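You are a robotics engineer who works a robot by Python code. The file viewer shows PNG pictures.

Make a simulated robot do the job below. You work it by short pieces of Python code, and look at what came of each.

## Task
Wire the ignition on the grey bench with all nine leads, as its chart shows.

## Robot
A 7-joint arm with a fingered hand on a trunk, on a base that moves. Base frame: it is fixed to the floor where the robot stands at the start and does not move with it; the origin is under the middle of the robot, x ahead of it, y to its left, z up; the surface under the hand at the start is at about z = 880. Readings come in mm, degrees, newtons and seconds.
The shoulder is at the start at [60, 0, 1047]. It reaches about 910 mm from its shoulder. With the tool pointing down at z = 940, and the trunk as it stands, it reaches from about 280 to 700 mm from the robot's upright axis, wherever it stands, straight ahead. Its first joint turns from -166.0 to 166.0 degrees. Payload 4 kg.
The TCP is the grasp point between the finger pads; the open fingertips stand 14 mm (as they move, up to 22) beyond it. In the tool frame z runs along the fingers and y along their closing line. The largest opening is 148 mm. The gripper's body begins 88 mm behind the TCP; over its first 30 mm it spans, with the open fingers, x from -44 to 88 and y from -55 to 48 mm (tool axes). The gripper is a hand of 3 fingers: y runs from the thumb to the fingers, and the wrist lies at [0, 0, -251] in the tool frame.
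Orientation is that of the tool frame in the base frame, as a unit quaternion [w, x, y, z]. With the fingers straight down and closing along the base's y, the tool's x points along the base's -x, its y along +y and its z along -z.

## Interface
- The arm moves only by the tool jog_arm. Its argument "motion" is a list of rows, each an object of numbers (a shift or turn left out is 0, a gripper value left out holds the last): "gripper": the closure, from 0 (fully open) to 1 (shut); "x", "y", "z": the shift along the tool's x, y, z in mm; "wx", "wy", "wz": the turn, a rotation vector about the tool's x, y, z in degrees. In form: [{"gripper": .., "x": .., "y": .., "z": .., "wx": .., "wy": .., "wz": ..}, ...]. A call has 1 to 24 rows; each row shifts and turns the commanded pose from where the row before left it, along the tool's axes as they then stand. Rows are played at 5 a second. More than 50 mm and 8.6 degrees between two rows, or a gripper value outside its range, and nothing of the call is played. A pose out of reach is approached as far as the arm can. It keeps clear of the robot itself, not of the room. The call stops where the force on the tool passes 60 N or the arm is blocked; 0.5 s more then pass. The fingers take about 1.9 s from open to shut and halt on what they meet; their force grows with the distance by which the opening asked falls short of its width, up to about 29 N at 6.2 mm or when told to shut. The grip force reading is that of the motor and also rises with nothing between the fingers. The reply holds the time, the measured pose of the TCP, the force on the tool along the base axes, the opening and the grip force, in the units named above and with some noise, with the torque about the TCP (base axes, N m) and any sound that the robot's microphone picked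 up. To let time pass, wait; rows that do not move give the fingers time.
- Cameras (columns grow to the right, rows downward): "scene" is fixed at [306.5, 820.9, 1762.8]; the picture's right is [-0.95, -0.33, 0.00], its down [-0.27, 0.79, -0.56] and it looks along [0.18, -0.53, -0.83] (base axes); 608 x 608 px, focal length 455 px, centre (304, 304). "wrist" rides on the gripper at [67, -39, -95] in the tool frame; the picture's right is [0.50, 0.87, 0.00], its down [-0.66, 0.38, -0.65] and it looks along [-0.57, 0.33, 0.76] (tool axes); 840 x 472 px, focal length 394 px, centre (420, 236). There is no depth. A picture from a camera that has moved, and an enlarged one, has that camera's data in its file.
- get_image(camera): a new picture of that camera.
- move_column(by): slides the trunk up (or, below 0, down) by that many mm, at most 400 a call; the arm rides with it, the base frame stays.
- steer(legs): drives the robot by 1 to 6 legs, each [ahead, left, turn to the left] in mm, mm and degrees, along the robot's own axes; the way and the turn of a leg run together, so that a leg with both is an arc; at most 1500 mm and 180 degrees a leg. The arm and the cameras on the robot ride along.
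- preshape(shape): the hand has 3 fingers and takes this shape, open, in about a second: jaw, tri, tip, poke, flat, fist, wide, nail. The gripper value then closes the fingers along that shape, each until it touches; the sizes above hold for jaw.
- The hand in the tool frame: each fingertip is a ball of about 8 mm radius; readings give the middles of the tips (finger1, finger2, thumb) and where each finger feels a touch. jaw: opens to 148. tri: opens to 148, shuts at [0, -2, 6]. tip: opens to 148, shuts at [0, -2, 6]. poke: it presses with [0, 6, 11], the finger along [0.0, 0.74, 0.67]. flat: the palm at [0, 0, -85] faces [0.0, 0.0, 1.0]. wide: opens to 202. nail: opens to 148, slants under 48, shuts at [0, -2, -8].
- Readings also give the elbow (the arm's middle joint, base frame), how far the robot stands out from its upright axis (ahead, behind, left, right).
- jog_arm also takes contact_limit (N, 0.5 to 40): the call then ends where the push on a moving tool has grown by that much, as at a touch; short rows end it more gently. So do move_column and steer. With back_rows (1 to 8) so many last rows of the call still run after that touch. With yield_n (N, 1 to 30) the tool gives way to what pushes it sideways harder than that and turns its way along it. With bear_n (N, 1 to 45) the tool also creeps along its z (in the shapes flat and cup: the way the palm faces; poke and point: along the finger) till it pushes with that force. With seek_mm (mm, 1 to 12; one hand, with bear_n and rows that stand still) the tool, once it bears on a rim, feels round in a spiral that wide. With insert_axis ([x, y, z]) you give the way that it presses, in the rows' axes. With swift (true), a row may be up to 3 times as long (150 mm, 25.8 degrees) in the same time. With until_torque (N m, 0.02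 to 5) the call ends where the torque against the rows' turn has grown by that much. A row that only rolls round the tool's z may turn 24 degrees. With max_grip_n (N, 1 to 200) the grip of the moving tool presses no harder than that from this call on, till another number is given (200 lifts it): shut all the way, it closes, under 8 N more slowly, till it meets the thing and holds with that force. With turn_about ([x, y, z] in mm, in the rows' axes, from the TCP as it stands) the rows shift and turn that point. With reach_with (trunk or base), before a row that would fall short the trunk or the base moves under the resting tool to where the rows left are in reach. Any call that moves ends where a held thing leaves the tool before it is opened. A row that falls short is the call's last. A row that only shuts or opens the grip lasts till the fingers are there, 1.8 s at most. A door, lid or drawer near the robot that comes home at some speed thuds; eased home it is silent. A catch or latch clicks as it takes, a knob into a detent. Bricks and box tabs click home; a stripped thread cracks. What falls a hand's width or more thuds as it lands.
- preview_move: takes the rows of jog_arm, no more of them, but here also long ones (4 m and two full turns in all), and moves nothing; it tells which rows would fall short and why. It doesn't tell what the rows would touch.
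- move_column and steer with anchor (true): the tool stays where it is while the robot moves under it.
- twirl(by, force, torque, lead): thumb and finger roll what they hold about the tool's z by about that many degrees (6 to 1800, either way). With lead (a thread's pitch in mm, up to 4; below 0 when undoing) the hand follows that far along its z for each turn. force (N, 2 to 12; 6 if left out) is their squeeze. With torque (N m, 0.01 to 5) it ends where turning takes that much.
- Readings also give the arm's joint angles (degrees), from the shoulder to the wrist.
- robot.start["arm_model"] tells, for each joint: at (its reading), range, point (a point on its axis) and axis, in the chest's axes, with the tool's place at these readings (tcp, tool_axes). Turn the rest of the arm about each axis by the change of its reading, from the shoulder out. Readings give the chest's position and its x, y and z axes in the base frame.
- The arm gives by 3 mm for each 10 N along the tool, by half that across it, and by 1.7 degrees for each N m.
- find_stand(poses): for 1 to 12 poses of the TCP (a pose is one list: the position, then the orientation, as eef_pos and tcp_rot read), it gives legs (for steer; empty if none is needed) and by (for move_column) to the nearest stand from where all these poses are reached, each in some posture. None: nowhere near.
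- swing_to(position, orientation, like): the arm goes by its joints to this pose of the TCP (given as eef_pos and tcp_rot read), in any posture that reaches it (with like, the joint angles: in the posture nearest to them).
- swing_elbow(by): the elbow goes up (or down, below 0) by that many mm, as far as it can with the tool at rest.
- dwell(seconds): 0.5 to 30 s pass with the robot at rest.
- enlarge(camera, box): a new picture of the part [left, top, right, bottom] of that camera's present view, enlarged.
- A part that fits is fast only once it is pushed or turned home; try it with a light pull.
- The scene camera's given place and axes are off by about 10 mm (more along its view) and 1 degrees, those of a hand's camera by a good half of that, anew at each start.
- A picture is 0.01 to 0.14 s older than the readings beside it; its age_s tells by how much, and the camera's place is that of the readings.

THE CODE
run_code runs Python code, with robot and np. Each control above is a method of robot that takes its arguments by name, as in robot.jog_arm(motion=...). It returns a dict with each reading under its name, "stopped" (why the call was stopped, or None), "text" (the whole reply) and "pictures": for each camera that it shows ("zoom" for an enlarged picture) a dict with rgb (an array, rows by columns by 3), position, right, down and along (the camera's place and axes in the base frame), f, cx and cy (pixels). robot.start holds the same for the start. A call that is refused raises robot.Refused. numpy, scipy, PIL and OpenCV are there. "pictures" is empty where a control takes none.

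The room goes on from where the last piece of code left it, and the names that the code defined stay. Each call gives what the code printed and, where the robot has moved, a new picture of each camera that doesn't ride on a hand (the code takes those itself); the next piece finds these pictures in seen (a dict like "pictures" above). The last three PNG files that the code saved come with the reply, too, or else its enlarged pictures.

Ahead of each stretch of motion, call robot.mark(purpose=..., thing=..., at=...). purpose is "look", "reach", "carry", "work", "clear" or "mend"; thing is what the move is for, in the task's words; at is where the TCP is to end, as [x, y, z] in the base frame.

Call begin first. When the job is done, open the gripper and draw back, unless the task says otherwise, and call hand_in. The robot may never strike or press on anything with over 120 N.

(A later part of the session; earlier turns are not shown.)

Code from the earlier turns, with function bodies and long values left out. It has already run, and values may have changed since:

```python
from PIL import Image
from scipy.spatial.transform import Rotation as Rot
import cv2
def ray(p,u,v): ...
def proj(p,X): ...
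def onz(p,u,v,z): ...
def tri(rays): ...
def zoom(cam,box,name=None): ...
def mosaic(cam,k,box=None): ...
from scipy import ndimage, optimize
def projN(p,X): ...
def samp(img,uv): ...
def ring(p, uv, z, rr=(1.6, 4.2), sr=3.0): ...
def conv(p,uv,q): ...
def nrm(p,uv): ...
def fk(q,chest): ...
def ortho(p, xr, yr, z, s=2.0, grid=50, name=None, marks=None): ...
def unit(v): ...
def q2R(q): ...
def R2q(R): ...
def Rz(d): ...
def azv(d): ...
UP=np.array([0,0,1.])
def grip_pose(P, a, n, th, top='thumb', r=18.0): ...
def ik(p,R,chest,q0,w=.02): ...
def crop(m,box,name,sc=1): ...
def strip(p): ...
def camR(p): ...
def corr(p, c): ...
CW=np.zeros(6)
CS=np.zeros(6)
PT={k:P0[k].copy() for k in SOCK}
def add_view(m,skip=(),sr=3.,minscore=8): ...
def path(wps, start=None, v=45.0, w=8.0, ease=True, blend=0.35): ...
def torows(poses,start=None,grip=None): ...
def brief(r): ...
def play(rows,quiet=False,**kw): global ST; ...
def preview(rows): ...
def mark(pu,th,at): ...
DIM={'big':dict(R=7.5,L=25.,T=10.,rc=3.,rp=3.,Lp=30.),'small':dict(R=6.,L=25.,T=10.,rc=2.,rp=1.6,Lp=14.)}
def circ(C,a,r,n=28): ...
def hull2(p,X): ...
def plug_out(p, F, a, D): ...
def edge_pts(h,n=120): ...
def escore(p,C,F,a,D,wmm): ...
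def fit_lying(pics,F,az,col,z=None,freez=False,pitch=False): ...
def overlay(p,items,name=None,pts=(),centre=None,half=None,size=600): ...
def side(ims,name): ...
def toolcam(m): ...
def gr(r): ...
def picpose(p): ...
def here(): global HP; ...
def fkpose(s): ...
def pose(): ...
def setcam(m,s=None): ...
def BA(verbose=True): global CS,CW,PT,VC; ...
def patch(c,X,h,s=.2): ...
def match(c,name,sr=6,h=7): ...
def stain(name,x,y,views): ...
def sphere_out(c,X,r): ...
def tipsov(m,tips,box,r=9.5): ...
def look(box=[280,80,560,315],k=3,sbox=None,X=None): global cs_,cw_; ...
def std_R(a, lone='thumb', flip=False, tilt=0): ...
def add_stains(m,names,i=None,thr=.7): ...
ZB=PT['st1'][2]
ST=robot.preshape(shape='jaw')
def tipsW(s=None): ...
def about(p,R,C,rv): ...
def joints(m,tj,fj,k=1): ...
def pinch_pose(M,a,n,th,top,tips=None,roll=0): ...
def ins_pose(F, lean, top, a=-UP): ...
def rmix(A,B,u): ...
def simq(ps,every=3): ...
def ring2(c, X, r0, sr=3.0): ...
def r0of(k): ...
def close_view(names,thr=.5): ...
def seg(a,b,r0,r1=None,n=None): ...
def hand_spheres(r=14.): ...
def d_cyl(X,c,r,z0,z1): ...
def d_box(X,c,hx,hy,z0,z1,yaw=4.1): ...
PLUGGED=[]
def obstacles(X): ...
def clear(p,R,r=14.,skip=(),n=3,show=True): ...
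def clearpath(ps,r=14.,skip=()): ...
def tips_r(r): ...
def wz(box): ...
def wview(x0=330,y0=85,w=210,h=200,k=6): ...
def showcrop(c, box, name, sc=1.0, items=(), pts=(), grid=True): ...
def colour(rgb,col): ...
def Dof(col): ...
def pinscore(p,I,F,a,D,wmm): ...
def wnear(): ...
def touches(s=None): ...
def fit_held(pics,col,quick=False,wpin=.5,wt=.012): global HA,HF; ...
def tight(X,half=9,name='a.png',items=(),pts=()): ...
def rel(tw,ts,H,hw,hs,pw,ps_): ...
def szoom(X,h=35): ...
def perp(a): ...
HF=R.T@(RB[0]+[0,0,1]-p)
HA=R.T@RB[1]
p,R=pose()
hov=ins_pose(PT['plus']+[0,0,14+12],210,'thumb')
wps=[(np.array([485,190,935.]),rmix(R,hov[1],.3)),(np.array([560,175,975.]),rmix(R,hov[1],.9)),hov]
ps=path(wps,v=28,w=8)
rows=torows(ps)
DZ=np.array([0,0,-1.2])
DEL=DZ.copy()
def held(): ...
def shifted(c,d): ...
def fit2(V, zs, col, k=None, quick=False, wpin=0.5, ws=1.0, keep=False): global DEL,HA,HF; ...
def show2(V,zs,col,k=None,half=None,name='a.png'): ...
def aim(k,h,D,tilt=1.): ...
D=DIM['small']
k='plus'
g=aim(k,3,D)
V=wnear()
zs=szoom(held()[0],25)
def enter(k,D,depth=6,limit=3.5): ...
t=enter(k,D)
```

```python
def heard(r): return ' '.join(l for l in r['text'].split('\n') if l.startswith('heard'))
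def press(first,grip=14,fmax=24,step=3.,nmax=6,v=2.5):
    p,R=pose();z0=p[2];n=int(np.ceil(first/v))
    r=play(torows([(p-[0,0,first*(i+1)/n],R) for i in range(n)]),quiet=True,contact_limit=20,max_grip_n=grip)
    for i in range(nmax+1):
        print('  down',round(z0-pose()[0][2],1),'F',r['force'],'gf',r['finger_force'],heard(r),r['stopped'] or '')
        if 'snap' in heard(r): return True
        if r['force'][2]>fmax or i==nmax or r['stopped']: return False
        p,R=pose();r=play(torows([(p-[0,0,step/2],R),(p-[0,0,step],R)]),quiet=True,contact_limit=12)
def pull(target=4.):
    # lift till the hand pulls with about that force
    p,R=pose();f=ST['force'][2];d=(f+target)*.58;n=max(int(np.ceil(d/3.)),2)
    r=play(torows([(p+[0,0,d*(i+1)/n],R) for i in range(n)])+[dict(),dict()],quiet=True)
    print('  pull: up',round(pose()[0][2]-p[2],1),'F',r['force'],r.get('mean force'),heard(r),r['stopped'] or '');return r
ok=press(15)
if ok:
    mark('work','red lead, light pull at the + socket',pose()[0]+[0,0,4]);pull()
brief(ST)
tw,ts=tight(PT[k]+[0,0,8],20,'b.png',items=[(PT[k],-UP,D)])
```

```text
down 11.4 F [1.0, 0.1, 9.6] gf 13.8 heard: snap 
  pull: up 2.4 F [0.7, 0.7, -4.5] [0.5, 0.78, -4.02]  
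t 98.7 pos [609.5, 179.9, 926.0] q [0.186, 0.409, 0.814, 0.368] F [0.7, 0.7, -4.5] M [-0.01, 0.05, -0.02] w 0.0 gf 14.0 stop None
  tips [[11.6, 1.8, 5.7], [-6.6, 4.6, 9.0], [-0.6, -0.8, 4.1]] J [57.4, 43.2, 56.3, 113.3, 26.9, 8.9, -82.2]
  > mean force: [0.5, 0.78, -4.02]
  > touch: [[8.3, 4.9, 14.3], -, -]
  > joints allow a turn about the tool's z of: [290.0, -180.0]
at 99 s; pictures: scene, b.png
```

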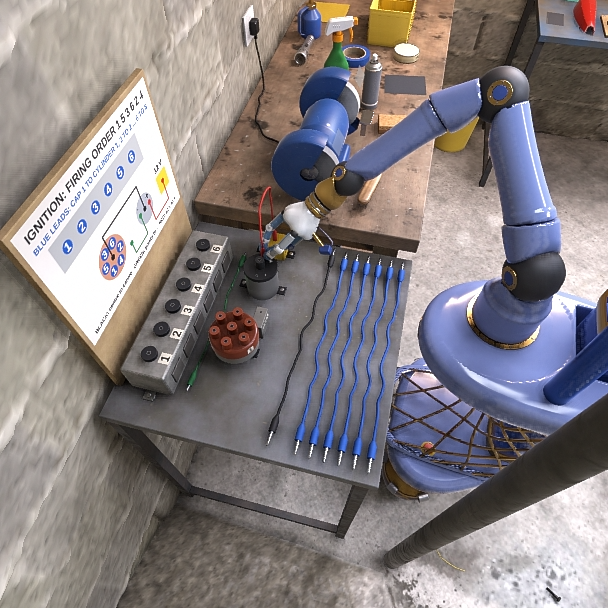

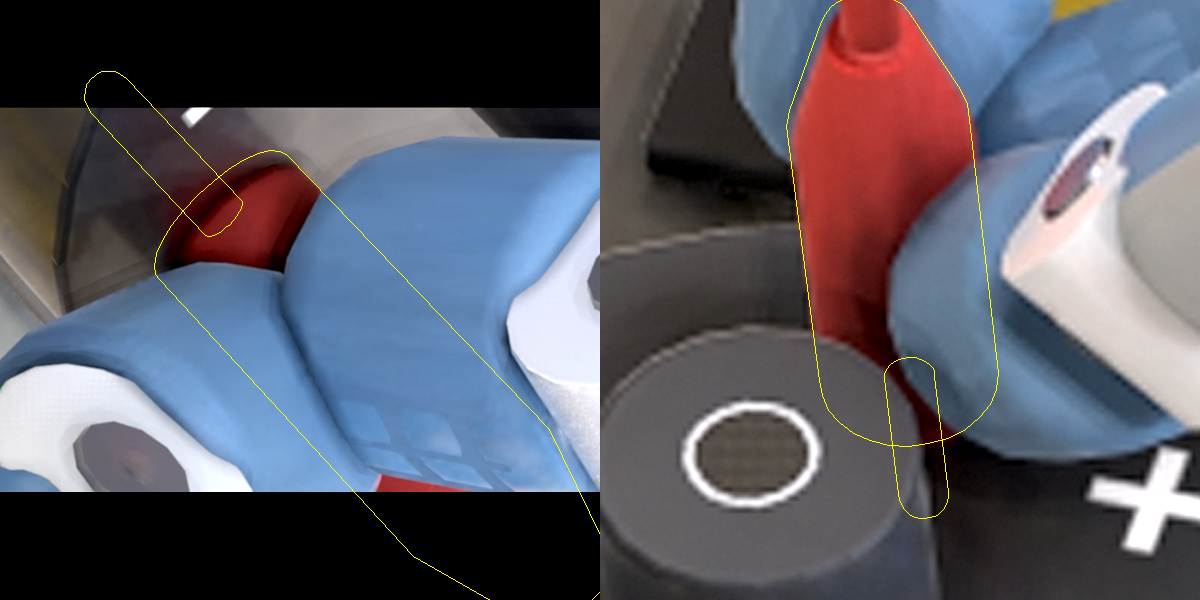

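```python
def release(thing,r=17.,back=80,up=12,extra=None):
    p,R=pose();z=R[:,2]
    ps=[(p+[0,0,u*up]-z*b,R) for u,b in((.2,1),(.45,6),(.7,18),(.9,.5*back),(1,.83*back),(1,back))]
    if extra: ps=ps[:4]+path(extra,start=ps[3],v=35)
    mark('clear',thing,ps[-1][0]);return play(torows(ps,grip=gr(r)))
PLUGGED.append('plus')
p,R=pose()
release('red lead, plug in the + socket',back=70)
zs=szoom([690,340,830],85);Image.fromarray(zs['rgb']).save('a.png')
GF=fit_lying([szoom([676,505,825],25)],(675,521),94,'green');GN=fit_lying([szoom([708,160,825],25)],(708,145),274,'green')
def groove(P,a,tilt,r):
    # thumb on the robot's side of the plug, the two fingers on its far side; P on the plug's axis
    far=np.cross(a,UP);t=np.radians(tilt);z=far*np.sin(t)-UP*np.cos(t);y=far*np.cos(t)+UP*np.sin(t);R=np.stack([np.cross(y,z),y,z],1)
    d=np.sqrt(12.3**2-(.75*r)**2);return np.array(P)-R@[0,-.25*r,6+d],R
ch=np.array(ST['chest position'])
for tilt in(15,20,25):
    g=groove(GF[0]-16*GF[1],GF[1],tilt,11);clear(*g,r=11);print(ik(*g,ch,np.array([-35,55,-10,50,0,50,-30.])))
for P,az,e in[((630,585),94,45),((630,580),94,50),((615,575),74,45),((615,575),74,50),((600,570),60,45),((640,590),80,46),((625,590),80,46)]:
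    g=pinch_pose([*P,828.5],azv(az),UP,e,'thumb',tips_r(15.5));print(P,az,e,end=' ');clear(*g,r=15.5,n=2);q,er=ik(*g,ch,np.array([-20,50,-5,60,70,50,40.]));print('   ',q.round(),round(er,1))
```

```text
t 100.3 pos [565.1, 149.9, 985.2] q [0.188, 0.409, 0.814, 0.366] F [0.2, 0.0, -0.3] M [0.01, 0.01, -0.02] w 19.4 gf 0.1 stop None
  tips [[14.8, 8.9, 5.9], [-14.8, 9.1, 5.3], [0.5, -17.4, 5.0]] J [72.5, 33.3, 65.6, 118.1, 28.8, 17.9, -81.7]
  > joints allow a turn about the tool's z of: [280.0, -170.0]
green face [674.9 522.7 825. ] az 93.8 pitch 0.0 score 0.72
green face [700.4 143.9 825. ] az 273.6 pitch 0.0 score 0.78
[(4.8, 'block', 'f1-mid'), (32.3, 'cap', 'f2-prox'), (33.3, 'tcap3', 'f2-palm')]
(array([-35. ,  70.7, -15.9,  34.2,   9.1,  62.5,  24.3]), np.float64(0.017663295821408357))
[(10.1, 'block', 'f1-mid'), (26.6, 'cap', 'f2-prox'), (28.6, 'tcap3', 'f2-palm')]
(array([-39.4,  65. , -20.3,  48.3,  11.2,  50.7,  23.8]), np.float64(0.00719487863151941))
[(12.8, 'block', 'f1-tip'), (21.2, 'cap', 'f2-prox'), (24.3, 'tcap5', 'palm')]
(array([-43.6,  61.9, -24.5,  57.9,  13.1,  41. ,  23.6]), np.float64(0.007604043988262344))
(630, 585) 94 45 [(11.3, 'tcap5', 'flange'), (14.0, 'tcap3', 'flange')]
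    [-26.  72. -12.  43.  62.  64.  81.] 0.0
(630, 580) 94 50 [(14.5, 'block', 'f1-mid'), (19.6, 'tcap5', 'flange')]
    [-28.  72. -15.  42.  59.  65.  85.] 0.0
(615, 575) 74 45 [(2.3, 'tcap5', 'flange'), (8.3, 'cap', 'palm')]
    [-29.  57.  -8.  75.  74.  40.  76.] 0.0
(615, 575) 74 50 [(13.5, 'tcap5', 'flange'), (18.6, 'cap', 'f1-palm')]
    [-34.  58. -14.  71.  68.  42.  85.] 0.0
(600, 570) 60 45 [(12.9, 'cap', 'f1-palm'), (20.8, 'tcap5', 'f1-palm')]
    [-30.  50.  -3.  88.  89.  24.  69.] 0.0
(640, 590) 80 46 [(11.4, 'tcap5', 'flange'), (15.8, 'block', 'f1-mid')]
    [-30.  65. -12.  57.  67.  50.  84.] 0.0
(625, 590) 80 46 [(9.6, 'tcap5', 'flange'), (19.2, 'cap', 'palm')]
    [-30.  62. -11.  63.  68.  48.  81.] 0.0
at 100 s; pictures: scene, a.png
```

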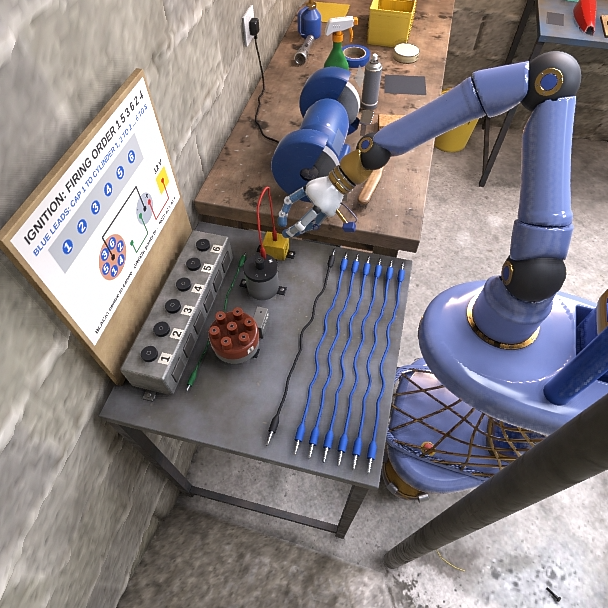

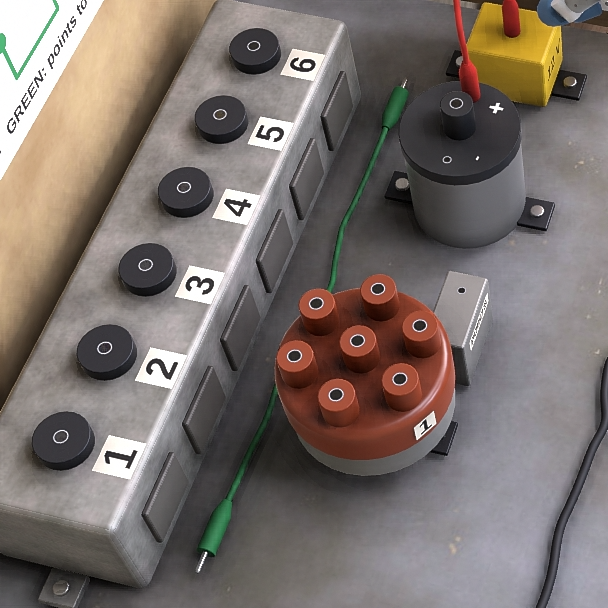

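```python
g=groove(GF[0]-14*GF[1]+[0,0,1.2],GF[1],19,11.3)
p,R=pose()
wps=[(np.array([530,260,1020.]),rmix(R,g[1],.4)),(np.array([610,480,985.]),rmix(R,g[1],.95)),(g[0]+[-8,0,65],g[1]),(g[0]+[0,0,16],g[1])]
ps=path(wps,v=38);rows=torows(ps,grip=gr(11.6));print(len(rows));simq(ps,3);clearpath(ps,12);t=preview(rows)
if 'every row' in t:
    mark('reach','green lead, left plug',g[0])
    r=play(rows)
    V=wnear();GF2=fit_lying([V],GF[0],94,'green',z=ZB+7.2)
    zs=szoom(GF[0],30)
    side([overlay(V,[(*GF2,DIM['small'])],centre=GF[0]-15*GF[1],half=40),overlay(zs,[(*GF,DIM['small'])],centre=GF[0]-15*GF[1],half=60)],'a.png');print(tipsW().round(1).tolist())
```

```text
15
[559.7 167.1 990.8] [ 71.  29.  65. 120.  31.  17. -78.] 0.0 elbow [ 137.3   18.  1335.1] wrist [ 409.2   62.8 1162.5] cam [ 442.7  167.7 1027.6]
[ 537.3  270.3 1015.9] [ 38.   9.  47. 120.  13.  20. -27.] 0.0 elbow [ 125.2  146.1 1375.7] wrist [ 403.2  206.4 1218.1] cam [ 431.3  296.3 1071.6]
[ 571.8  375.  1001.7] [ -2.  21.  25. 101. -22.  33.  25.] 0.0 elbow [ 197.8  192.5 1350.2] wrist [ 458.3  339.8 1222.8] cam [ 479.2  418.9 1069. ]
[611.8 474.2 979.5] [-20.  40.  20.  71. -27.  54.  40.] 0.0 elbow [ 272.7  266.4 1282.4] wrist [ 522.9  462.8 1213.9] cam [ 534.9  532.9 1054.9]
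[667.4 508.4 894.3] [-25.  61.  18.  46. -28.  60.  39.] 0.0 elbow [ 326.1  313.1 1179.9] wrist [ 585.8  503.  1131.6] cam [595.2 570.7 971.4]
[673.6 508.6 857.2] [-25.  65.  17.  45. -29.  57.  39.] 0.0 elbow [ 333.4  316.6 1159. ] wrist [ 592.1  503.1 1094.6] cam [601.5 570.9 934.4]
clearance [57, 73, 93, 104, 98, 75, 59, 54, 49, 42, 37, 37, 16, 11, 9]
[(8.7, 'block', 'f1-mid'), (32.4, 'cap', 'f2-prox'), (36.2, 'tcap3', 'f2-prox')]
preview: every row is in reach
fingertips at the last pose, as now bent (base frame): [[683.0, 524.0, 856.0], [685.0, 494.0, 855.0], [659.0, 507.0, 848.0]]
t 103.6 pos [673.6, 506.9, 858.5] q [0.11, 0.674, 0.721, 0.121] F [0.6, 1.1, -0.3] M [0.04, 0.02, 0.0] w 7.2 gf 0.1 stop None
  tips [[10.2, 5.6, 6.5], [-10.1, 4.6, 6.3], [-0.8, -11.9, 6.1]] J [-26.0, 63.7, 14.1, 45.9, -25.2, 56.0, 37.9]
  > joints allow a turn about the tool's z of: [150.0, -220.0]
green face [674.7 522.3 826.2] az 94.1 pitch 0.0 score 0.42
[[678.7, 517.5, 854.1], [679.1, 497.2, 853.9], [662.8, 505.4, 848.8]]
at 104 s; pictures: scene, a.png
```

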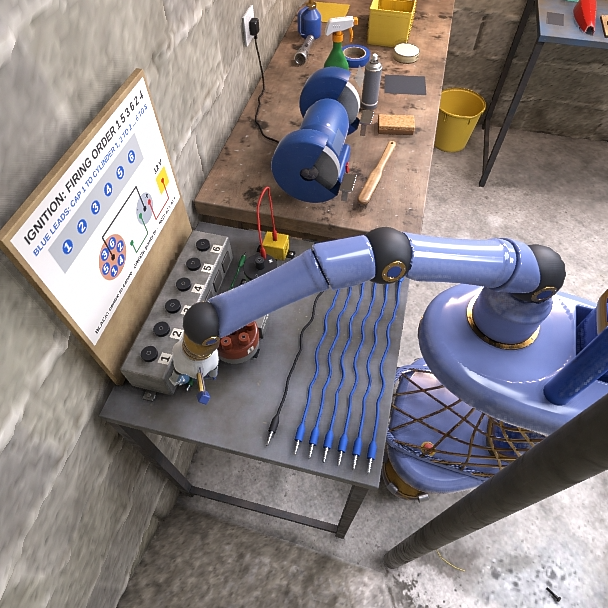

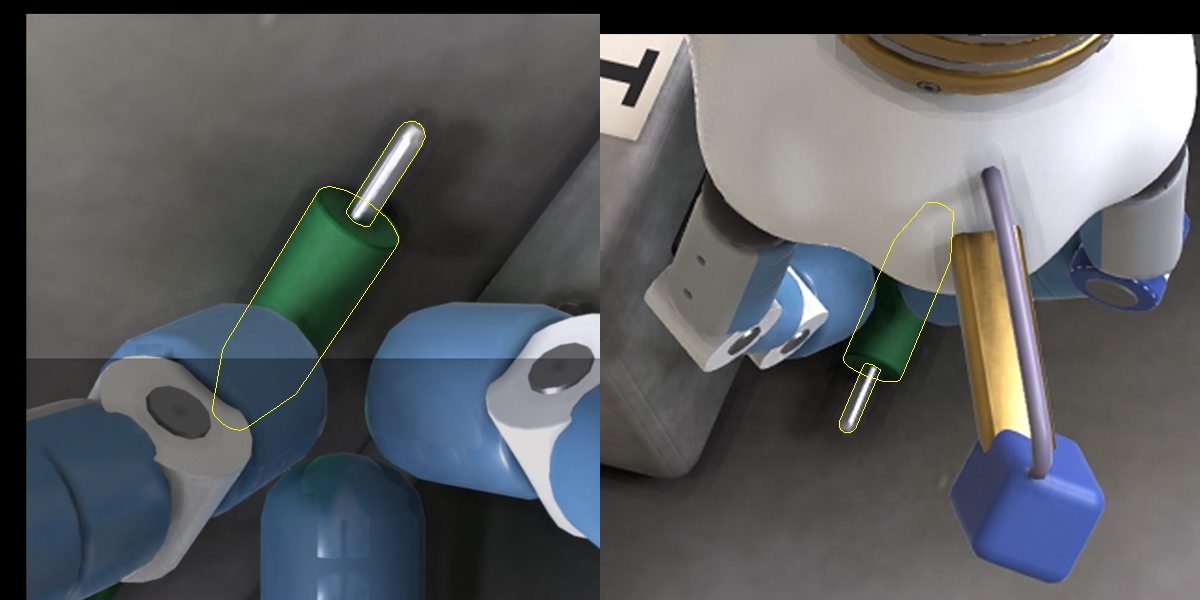

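```python
p,R=pose();q=p+[1.8,.5,0]
ps=[(q-[0,0,z],R) for z in(4,8,11,13,14.5,15.5,16.5,17.5,18.5,19.5,20.5)]
r=play(torows(ps),contact_limit=3.5)
print(tipsW().round(1).tolist())
V=wnear();GF2=fit_lying([V],GF[0],94,'green',z=ZB+7.2)
overlay(V,[(*GF2,DIM['small'])],'a.png',centre=GF[0]-15*GF[1],half=40);0
```

```text
t 106.1 pos [674.9, 508.7, 841.0] q [0.111, 0.674, 0.721, 0.121] F [-0.5, 0.5, 2.6] M [-0.01, 0.01, 0.01] w 7.3 gf 0.1 stop stopped in row 10: the force on the tool changed by as much as was asked; the commanded pose now lies on the row's line, as far along as the tool got
  tips [[10.2, 5.6, 6.5], [-10.1, 5.7, 6.2], [-0.7, -10.8, 6.1]] J [-26.3, 66.0, 13.9, 44.1, -25.2, 55.3, 37.8]
  > touch: [-, -, [-0.3, -8.5, 12.2]]
  > joints allow a turn about the tool's z of: [150.0, -220.0]
  > stopped in row 10: the force on the tool changed by as much as was asked; the commanded pose now lies on the row's line, as far along as the tool got
[[682.0, 520.7, 838.4], [683.4, 500.4, 838.6], [667.2, 508.7, 833.4]]
green face [673.1 522.4 826.2] az 144.8 pitch -0.0 score 0.2
at 106 s; pictures: scene, a.png
```

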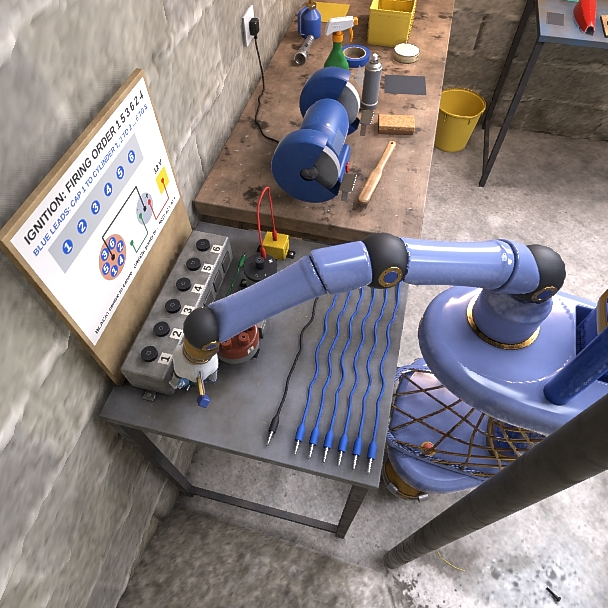

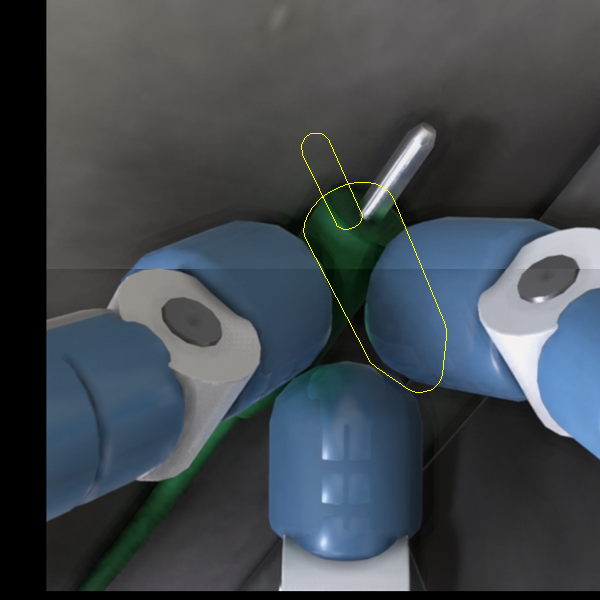

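```python
p,R=pose();q=p+[-2.3,0,-1.6]
mark('carry','green lead, left plug, out from the block',q+[-54,72,0])
ps=[(p+[-1.5,0,-.8],R),(q,R)]+[(q+np.array([-15,20,0])*u,R) for u in(.1,.3,.55,.8,1)]
r=play(torows(ps),contact_limit=8)
print(tipsW().round(1).tolist())
V=wnear();zs=szoom(GF[0]+[-15,20,0],35)
side([overlay(q_,[(GF[0]+[-15,20,1],GF[1],DIM['small'])],centre=GF[0]+[-15,5,0],half=45) for q_ in(V,zs)],'a.png')
```

```text
t 108.1 pos [659.6, 528.2, 841.8] q [0.111, 0.673, 0.721, 0.122] F [1.0, -1.0, 3.0] M [-0.01, -0.05, 0.01] w 8.1 gf 0.1 stop None
  tips [[10.4, 4.7, 5.6], [-10.3, 6.3, 6.6], [0.3, -12.0, 6.0]] J [-28.7, 64.9, 13.0, 46.5, -25.5, 54.4, 40.8]
  > touch: [[10.1, 0.5, 14.0], [-12.3, 0.9, 13.7], [-1.1, -5.6, 10.0]]
  > joints allow a turn about the tool's z of: [150.0, -220.0]
[[664.4, 539.5, 837.7], [667.7, 518.9, 837.2], [649.5, 528.3, 831.8]]
at 109 s; pictures: scene, a.png
```

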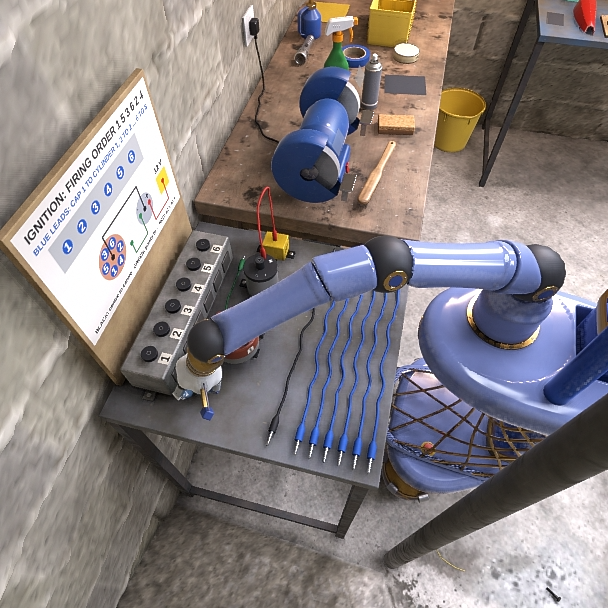

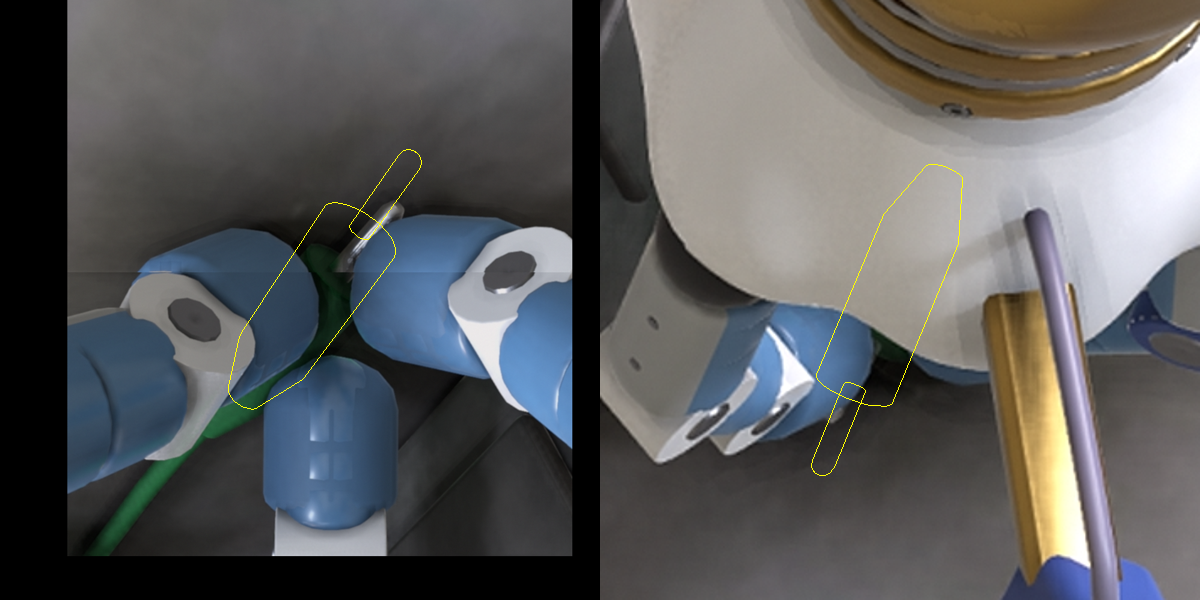

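```python
p,R=pose();a=GF[1]
C=tipsW()[:2].mean(0)+[-4.5,0,0]-8*a
q=p-8*a+[0,0,-.3]
ps=[(p+[0,0,2.5]-3*a,R),(q+[0,0,2.5],R),(q,R)]
n=14;Cs_=C.copy()
for i in range(1,n+1):
    ang=-34*min(1,i/6);Cs_=Cs_+azv(94+90+ang-4)*76/n
    Q=Rz(ang);ps.append((Cs_+Q@(q-C),Q@R))
print(Cs_);simq(ps,4);clearpath(ps,12);rows=torows(ps);t=preview(rows)
if 'every row' in t:
    mark('carry','green lead, left plug, out from the block',ps[-1][0])
    r=play(rows,contact_limit=10)
    print(tipsW().round(1).tolist())
    V=wnear();zs=szoom(Cs_,45);ag=azv(60);X=Cs_+14*ag;X[2]=826
    side([overlay(q_,[(X,ag,DIM['small'])],centre=X-15*ag,half=45) for q_ in(V,zs)],'a.png')
```

```text
[595.9 556.4 837.4]
[659.1 525.6 843.9] [-28.  64.  13.  47. -25.  54.  41.] 0.0 elbow [ 325.6  329.6 1161.1] wrist [ 577.6  519.2 1081.2] cam [586.9 587.6 921.3]
[648.6 522.8 841.1] [-31.  64.   9.  48. -25.  56.  53.] 0.0 elbow [ 317.9  341.5 1162.5] wrist [ 567.5  532.5 1078.4] cam [590.  597.7 918.5]
[629.4 533.1 841.1] [-37.  69.   4.  37. -23.  68.  76.] 0.0 elbow [ 308.8  371.3 1131.8] wrist [ 558.2  573.3 1078.4] cam [604.1 624.8 918.5]
[611.4 545.3 841.1] [-39.  67.   4.  41. -23.  66.  78.] 0.0 elbow [ 299.6  376.8 1145.2] wrist [ 540.2  585.5 1078.4] cam [586.1 637.  918.5]
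[593.4 557.4 841.1] [-41.  65.   3.  45. -23.  65.  81.] 0.0 elbow [ 290.5  382.6 1155.4] wrist [ 522.2  597.6 1078.4] cam [568.1 649.1 918.5]
clearance [22, 22, 22, 25, 21, 18, 17, 18, 21, 24, 27, 30, 33, 37, 41, 44, 48]
[(16.9, 'cap', 'f2-mid'), (29.4, 'tcap5', 'f2-prox'), (29.6, 'block', 'f1-mid')]
preview: every row is in reach
fingertips at the last pose, as now bent (base frame): [[605.0, 563.0, 837.0], [594.0, 544.0, 837.0], [585.0, 562.0, 831.0]]
t 113.1 pos [593.0, 558.4, 839.8] q [0.14, 0.855, 0.493, 0.082] F [0.3, -0.4, 0.0] M [-0.01, 0.01, -0.01] w 8.1 gf 0.1 stop None
  tips [[9.9, 5.6, 5.9], [-10.3, 6.3, 6.6], [0.2, -11.3, 6.1]] J [-41.1, 65.4, 2.5, 44.6, -22.0, 65.6, 80.4]
  > joints allow a turn about the tool's z of: [100.0, -260.0]
[[604.3, 562.6, 836.3], [594.9, 544.7, 835.8], [585.6, 562.2, 830.7]]
at 113 s; pictures: scene, a.png
```

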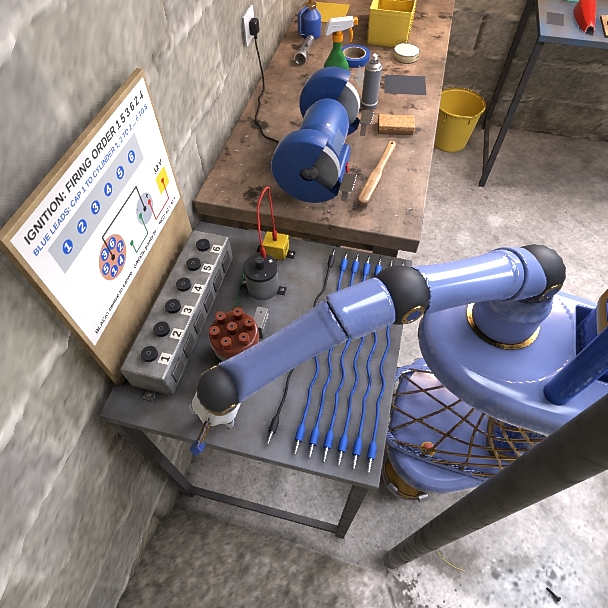

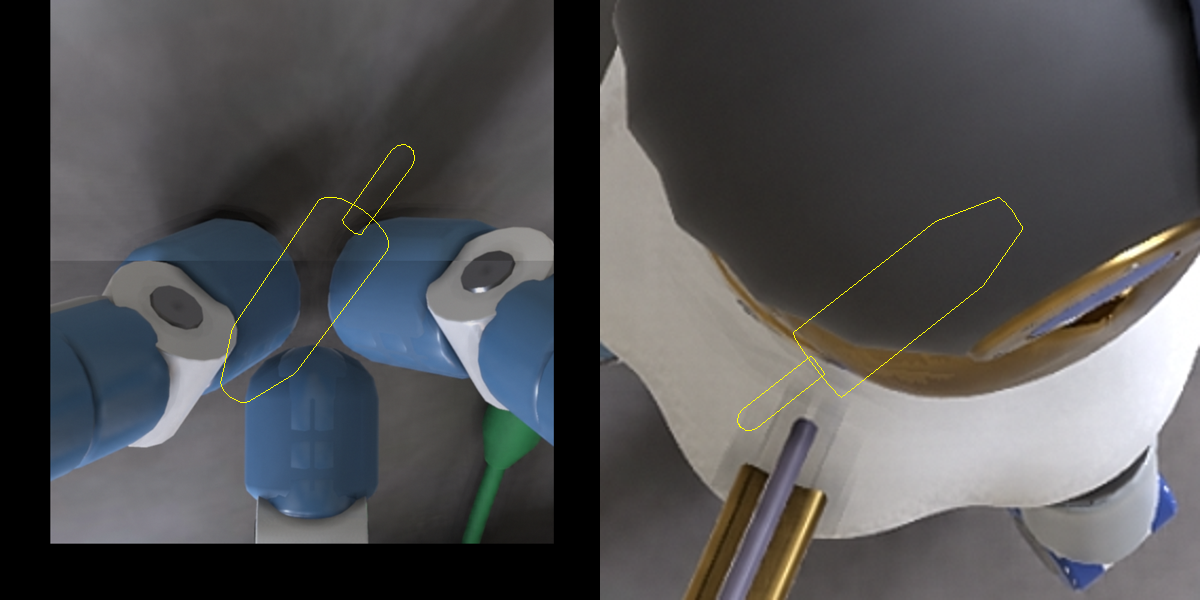

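```python
MW=setcam(mosaic('wrist',2));c=corr(MW,CW);Image.fromarray(MW['rgb']).save('a.png')
ortho(c,(560,720),(440,600),ZB+6,4,20,'b.png');0
```

```text
at 113 s; pictures: a.png, b.png
```

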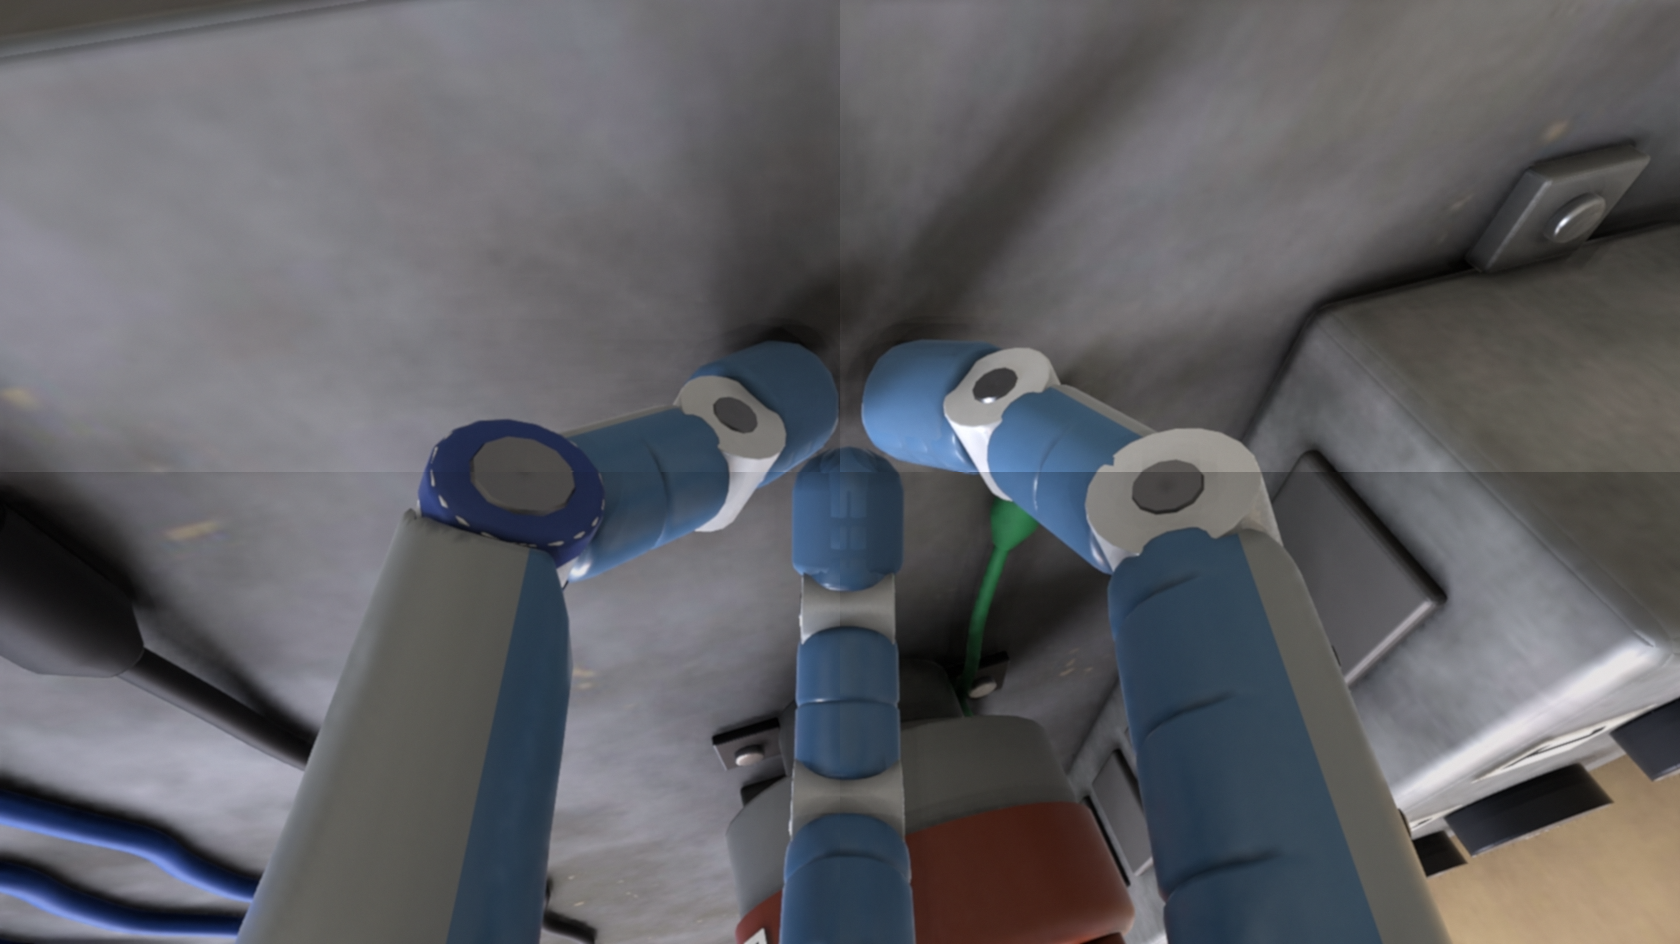

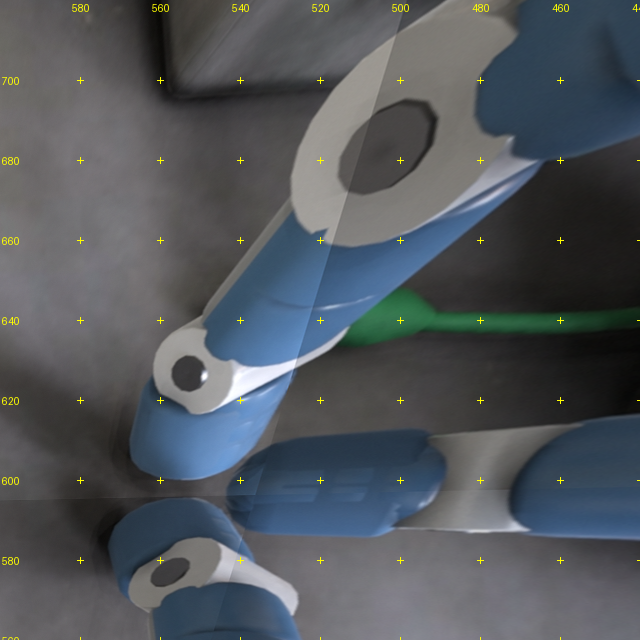

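```python
Pg=np.array([641,510,828.5])
for e in(50,55,60,65,70):
    out=[]
    for az in(90,75,60,50,40,30):
        g=pinch_pose(Pg,azv(az),UP,e,'thumb',tips_r(18));q,er=ik(*g,ch,np.array([-30,55,-5,60,70,40,80.]));out.append((az,round(clear(*g,r=18,show=False)),round(er),round(q[3])))
    print(e,out)
```

```text
50 [(90, -27, 0, 55), (75, -25, 0, 70), (60, -27, 0, 80), (50, -24, 0, 85), (40, -24, 0, 87), (30, -19, 0, 88)]
55 [(90, -22, 0, 52), (75, -19, 0, 66), (60, -21, 0, 76), (50, -19, 0, 80), (40, -24, 0, 82), (30, -17, 0, 83)]
60 [(90, -18, 0, 49), (75, -11, 0, 62), (60, -13, 0, 70), (50, -13, 0, 74), (40, -17, 0, 76), (30, -14, 0, 77)]
65 [(90, -11, 0, 44), (75, -3, 0, 57), (60, -3, 0, 64), (50, -7, 0, 68), (40, -10, 0, 70), (30, -10, 0, 70)]
70 [(90, -3, 0, 39), (75, 6, 0, 50), (60, 4, 0, 57), (50, -1, 0, 60), (40, -5, 0, 61), (30, -7, 0, 62)]
at 113 s; pictures: none, as the robot has not moved
```

```python
g=pinch_pose([641,507,828.5],azv(80),UP,72,'thumb',tips_r(17))
p,R=pose();clear(*g,r=17)
wps=[(p+[8,-8,28],rmix(R,g[1],.3)),(g[0]+[0,0,24],g[1])]
ps=path(wps,v=20);rows=torows(ps,grip=gr(17.3));print(len(rows));simq(ps,3);clearpath(ps,17);t=preview(rows)
if 'every row' in t:
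    mark('mend','green lead, left plug',g[0])
    r=play(rows)
    V=wnear();GF=fit_lying([V],(641,527),90,'green',z=ZB+7.2)
    overlay(V,[(*GF,DIM['small'])],'a.png',centre=GF[0]-15*GF[1],half=40);print(tipsW().round(1).tolist())
```

```text
[(2.7, 'tcap5', 'f2-palm'), (8.2, 'cap', 'f2-prox'), (15.3, 'tcap3', 'f1-palm')]
12
[594.4 556.4 844.5] [-40.  66.   3.  43. -20.  67.  82.] 0.0 elbow [ 293.5  380.8 1153.1] wrist [ 530.2  593.2 1084.4] cam [575.9 646.9 925.1]
[603.4 547.6 866.5] [-35.  66.   5.  36. -12.  73.  94.] 0.0 elbow [ 311.3  360.3 1148.7] wrist [ 567.6  557.9 1114.7] cam [620.5 622.7 961.9]
[619.8 533.  864.8] [-29.  67.   7.  36.  -4.  71. 106.] 0.0 elbow [ 329.5  333.4 1146.2] wrist [ 602.2  508.1 1113.9] cam [665.8 579.7 968.4]
[636.5 518.1 861.8] [-23.  65.   9.  41.   4.  65. 118.] 0.0 elbow [ 341.4  302.3 1156.7] wrist [ 624.3  454.4 1104.3] cam [700.7 527.5 965.9]
[642.1 513.1 860.8] [-21.  64.  10.  44.   7.  62. 122.] 0.0 elbow [ 344.1  291.7 1161.6] wrist [ 628.6  436.8 1099.5] cam [709.4 509.1 963.2]
clearance [46, 43, 41, 38, 34, 30, 26, 23, 20, 16, 14, 13]
[(13.1, 'cap', 'f2-prox'), (14.5, 'tcap5', 'f2-prox'), (16.9, 'block', 'f1-mid')]
preview: every row is in reach
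fingertips at the last pose, as now bent (base frame): [[651.0, 507.0, 854.0], [630.0, 511.0, 854.0], [644.0, 525.0, 859.0]]
t 115.8 pos [641.6, 512.8, 861.5] q [-0.156, 0.984, -0.088, 0.017] F [0.1, 0.6, -0.4] M [0.0, -0.02, -0.02] w 19.0 gf 0.1 stop None
  tips [[15.3, 8.9, 6.0], [-15.1, 8.6, 6.2], [-0.1, -17.3, 6.0]] J [-21.5, 63.5, 8.9, 44.8, 7.6, 61.3, 121.6]
  > joints allow a turn about the tool's z of: [60.0, -310.0]
green face [644.1 533.1 826.2] az 84.4 pitch 0.0 score 0.52
[[656.2, 504.7, 853.5], [626.4, 510.4, 853.2], [645.4, 531.9, 861.6]]
at 116 s; pictures: scene, a.png
```

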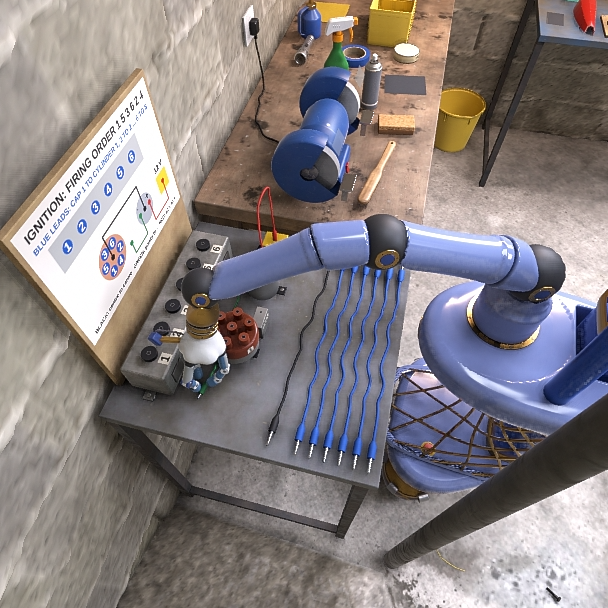

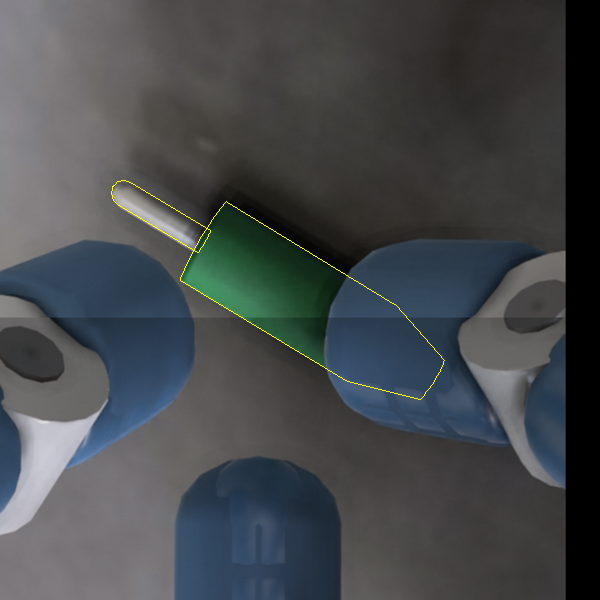

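```python
P=GF[0]-22*GF[1];P[2]=828.8
w=[pinch_pose(P+[0,0,z],azv(80),UP,70,'thumb',tips_r(17.3)) for z in(14,8,5,3,2,1.2,.5,-.2,-.9,-1.6,-2.3)]
clear(*w[7],r=17.3)
r=play(torows(path([w[0]],v=6)+w[1:]),contact_limit=3)
print(tipsW().round(1).tolist())
V=wnear();GF=fit_lying([V],GF[0],84,'green',z=ZB+7.2)
A=overlay(V,[(*GF,DIM['small'])],centre=GF[0]-15*GF[1],half=40);A.save('a.png')
```

```text
[(3.6, 'tcap5', 'f2-palm'), (9.3, 'cap', 'f2-palm'), (15.2, 'tcap3', 'palm')]
t 119.0 pos [643.0, 516.3, 837.3] q [-0.171, 0.982, -0.083, 0.014] F [0.7, -0.9, 0.2] M [0.01, 0.0, -0.04] w 19.6 gf 0.0 stop stopped in row 13: the force on the tool changed by as much as was asked; the commanded pose now lies on the row's line, as far along as the tool got
  tips [[15.2, 8.3, 6.0], [-14.7, 8.2, 6.2], [-0.1, -17.3, 6.0]] J [-20.6, 65.5, 10.0, 45.6, 8.8, 58.4, 119.6]
  > touch: [-, [-10.5, 11.3, 14.5], -]
  > joints allow a turn about the tool's z of: [60.0, -310.0]
  > stopped in row 13: the force on the tool changed by as much as was asked; the commanded pose now lies on the row's line, as far along as the tool got
[[657.0, 509.1, 830.1], [627.6, 514.3, 830.0], [646.0, 535.4, 838.8]]
green face [643.7 533.  826.2] az 85.2 pitch 0.0 score 0.56
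at 119 s; pictures: scene, a.png
```

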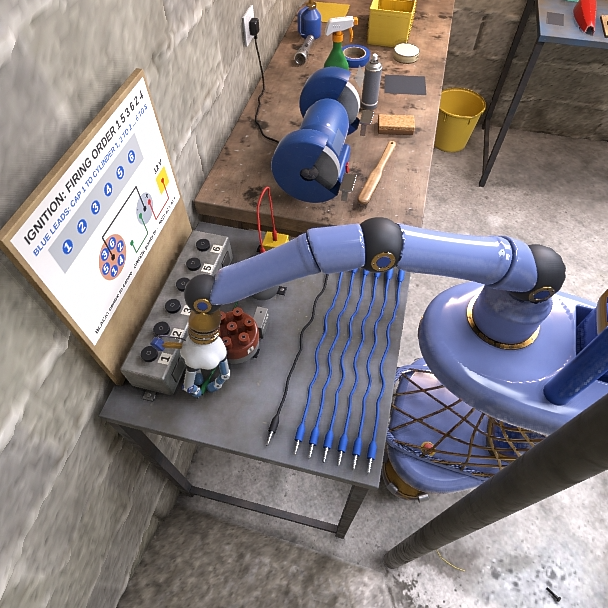

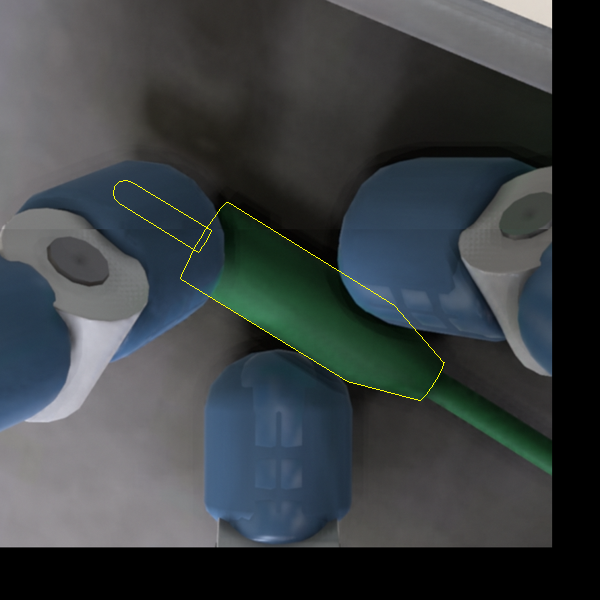

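```python
M=corr(mosaic('scene',3,[100,60,505,465]),CS)
print(M['rgb'].shape)
ortho(M,(230,830),(20,660),826,s=1.6,name='a.png')
V=wnear();Image.fromarray(V['rgb']).save('b.png')
print(ST['text'])
```

```text
(1216, 1216, 3)
clock: 119.0
eef_pos: [643.0, 516.3, 837.3]
tcp_rot: [-0.171, 0.982, -0.083, 0.014]
force: [0.7, -0.9, 0.2]
moment: [0.01, 0.0, -0.04]
gripper_width: 19.6
finger_force: 0.0
shape: jaw
fingertips: [[15.2, 8.3, 6.0], [-14.7, 8.2, 6.2], [-0.1, -17.3, 6.0]]
touch: [-, [-10.5, 11.3, 14.5], -]
joint angles: [-20.6, 65.5, 10.0, 45.6, 8.8, 58.4, 119.6]
elbow: [344.8, 289.3, 1153.5]
joints allow a turn about the tool's z of: [60.0, -310.0]
trunk travel left (down, up): [-482.0, 108.0]
robot x, y, heading: [-11.3, 168.2, -0.2]
stands out: [747.0, 298.0, 394.0, 289.0]
chest position: [-11.3, 172.3, 1046.8]
chest axes: [[1.0, -0.0032, 0.0], [0.0032, 1.0, -0.0001], [0.0, 0.0001, 1.0]]
stopped in row 13: the force on the tool changed by as much as was asked; the commanded pose now lies on the row's line, as far along as the tool got
at 119 s; pictures: a.png, b.png
```

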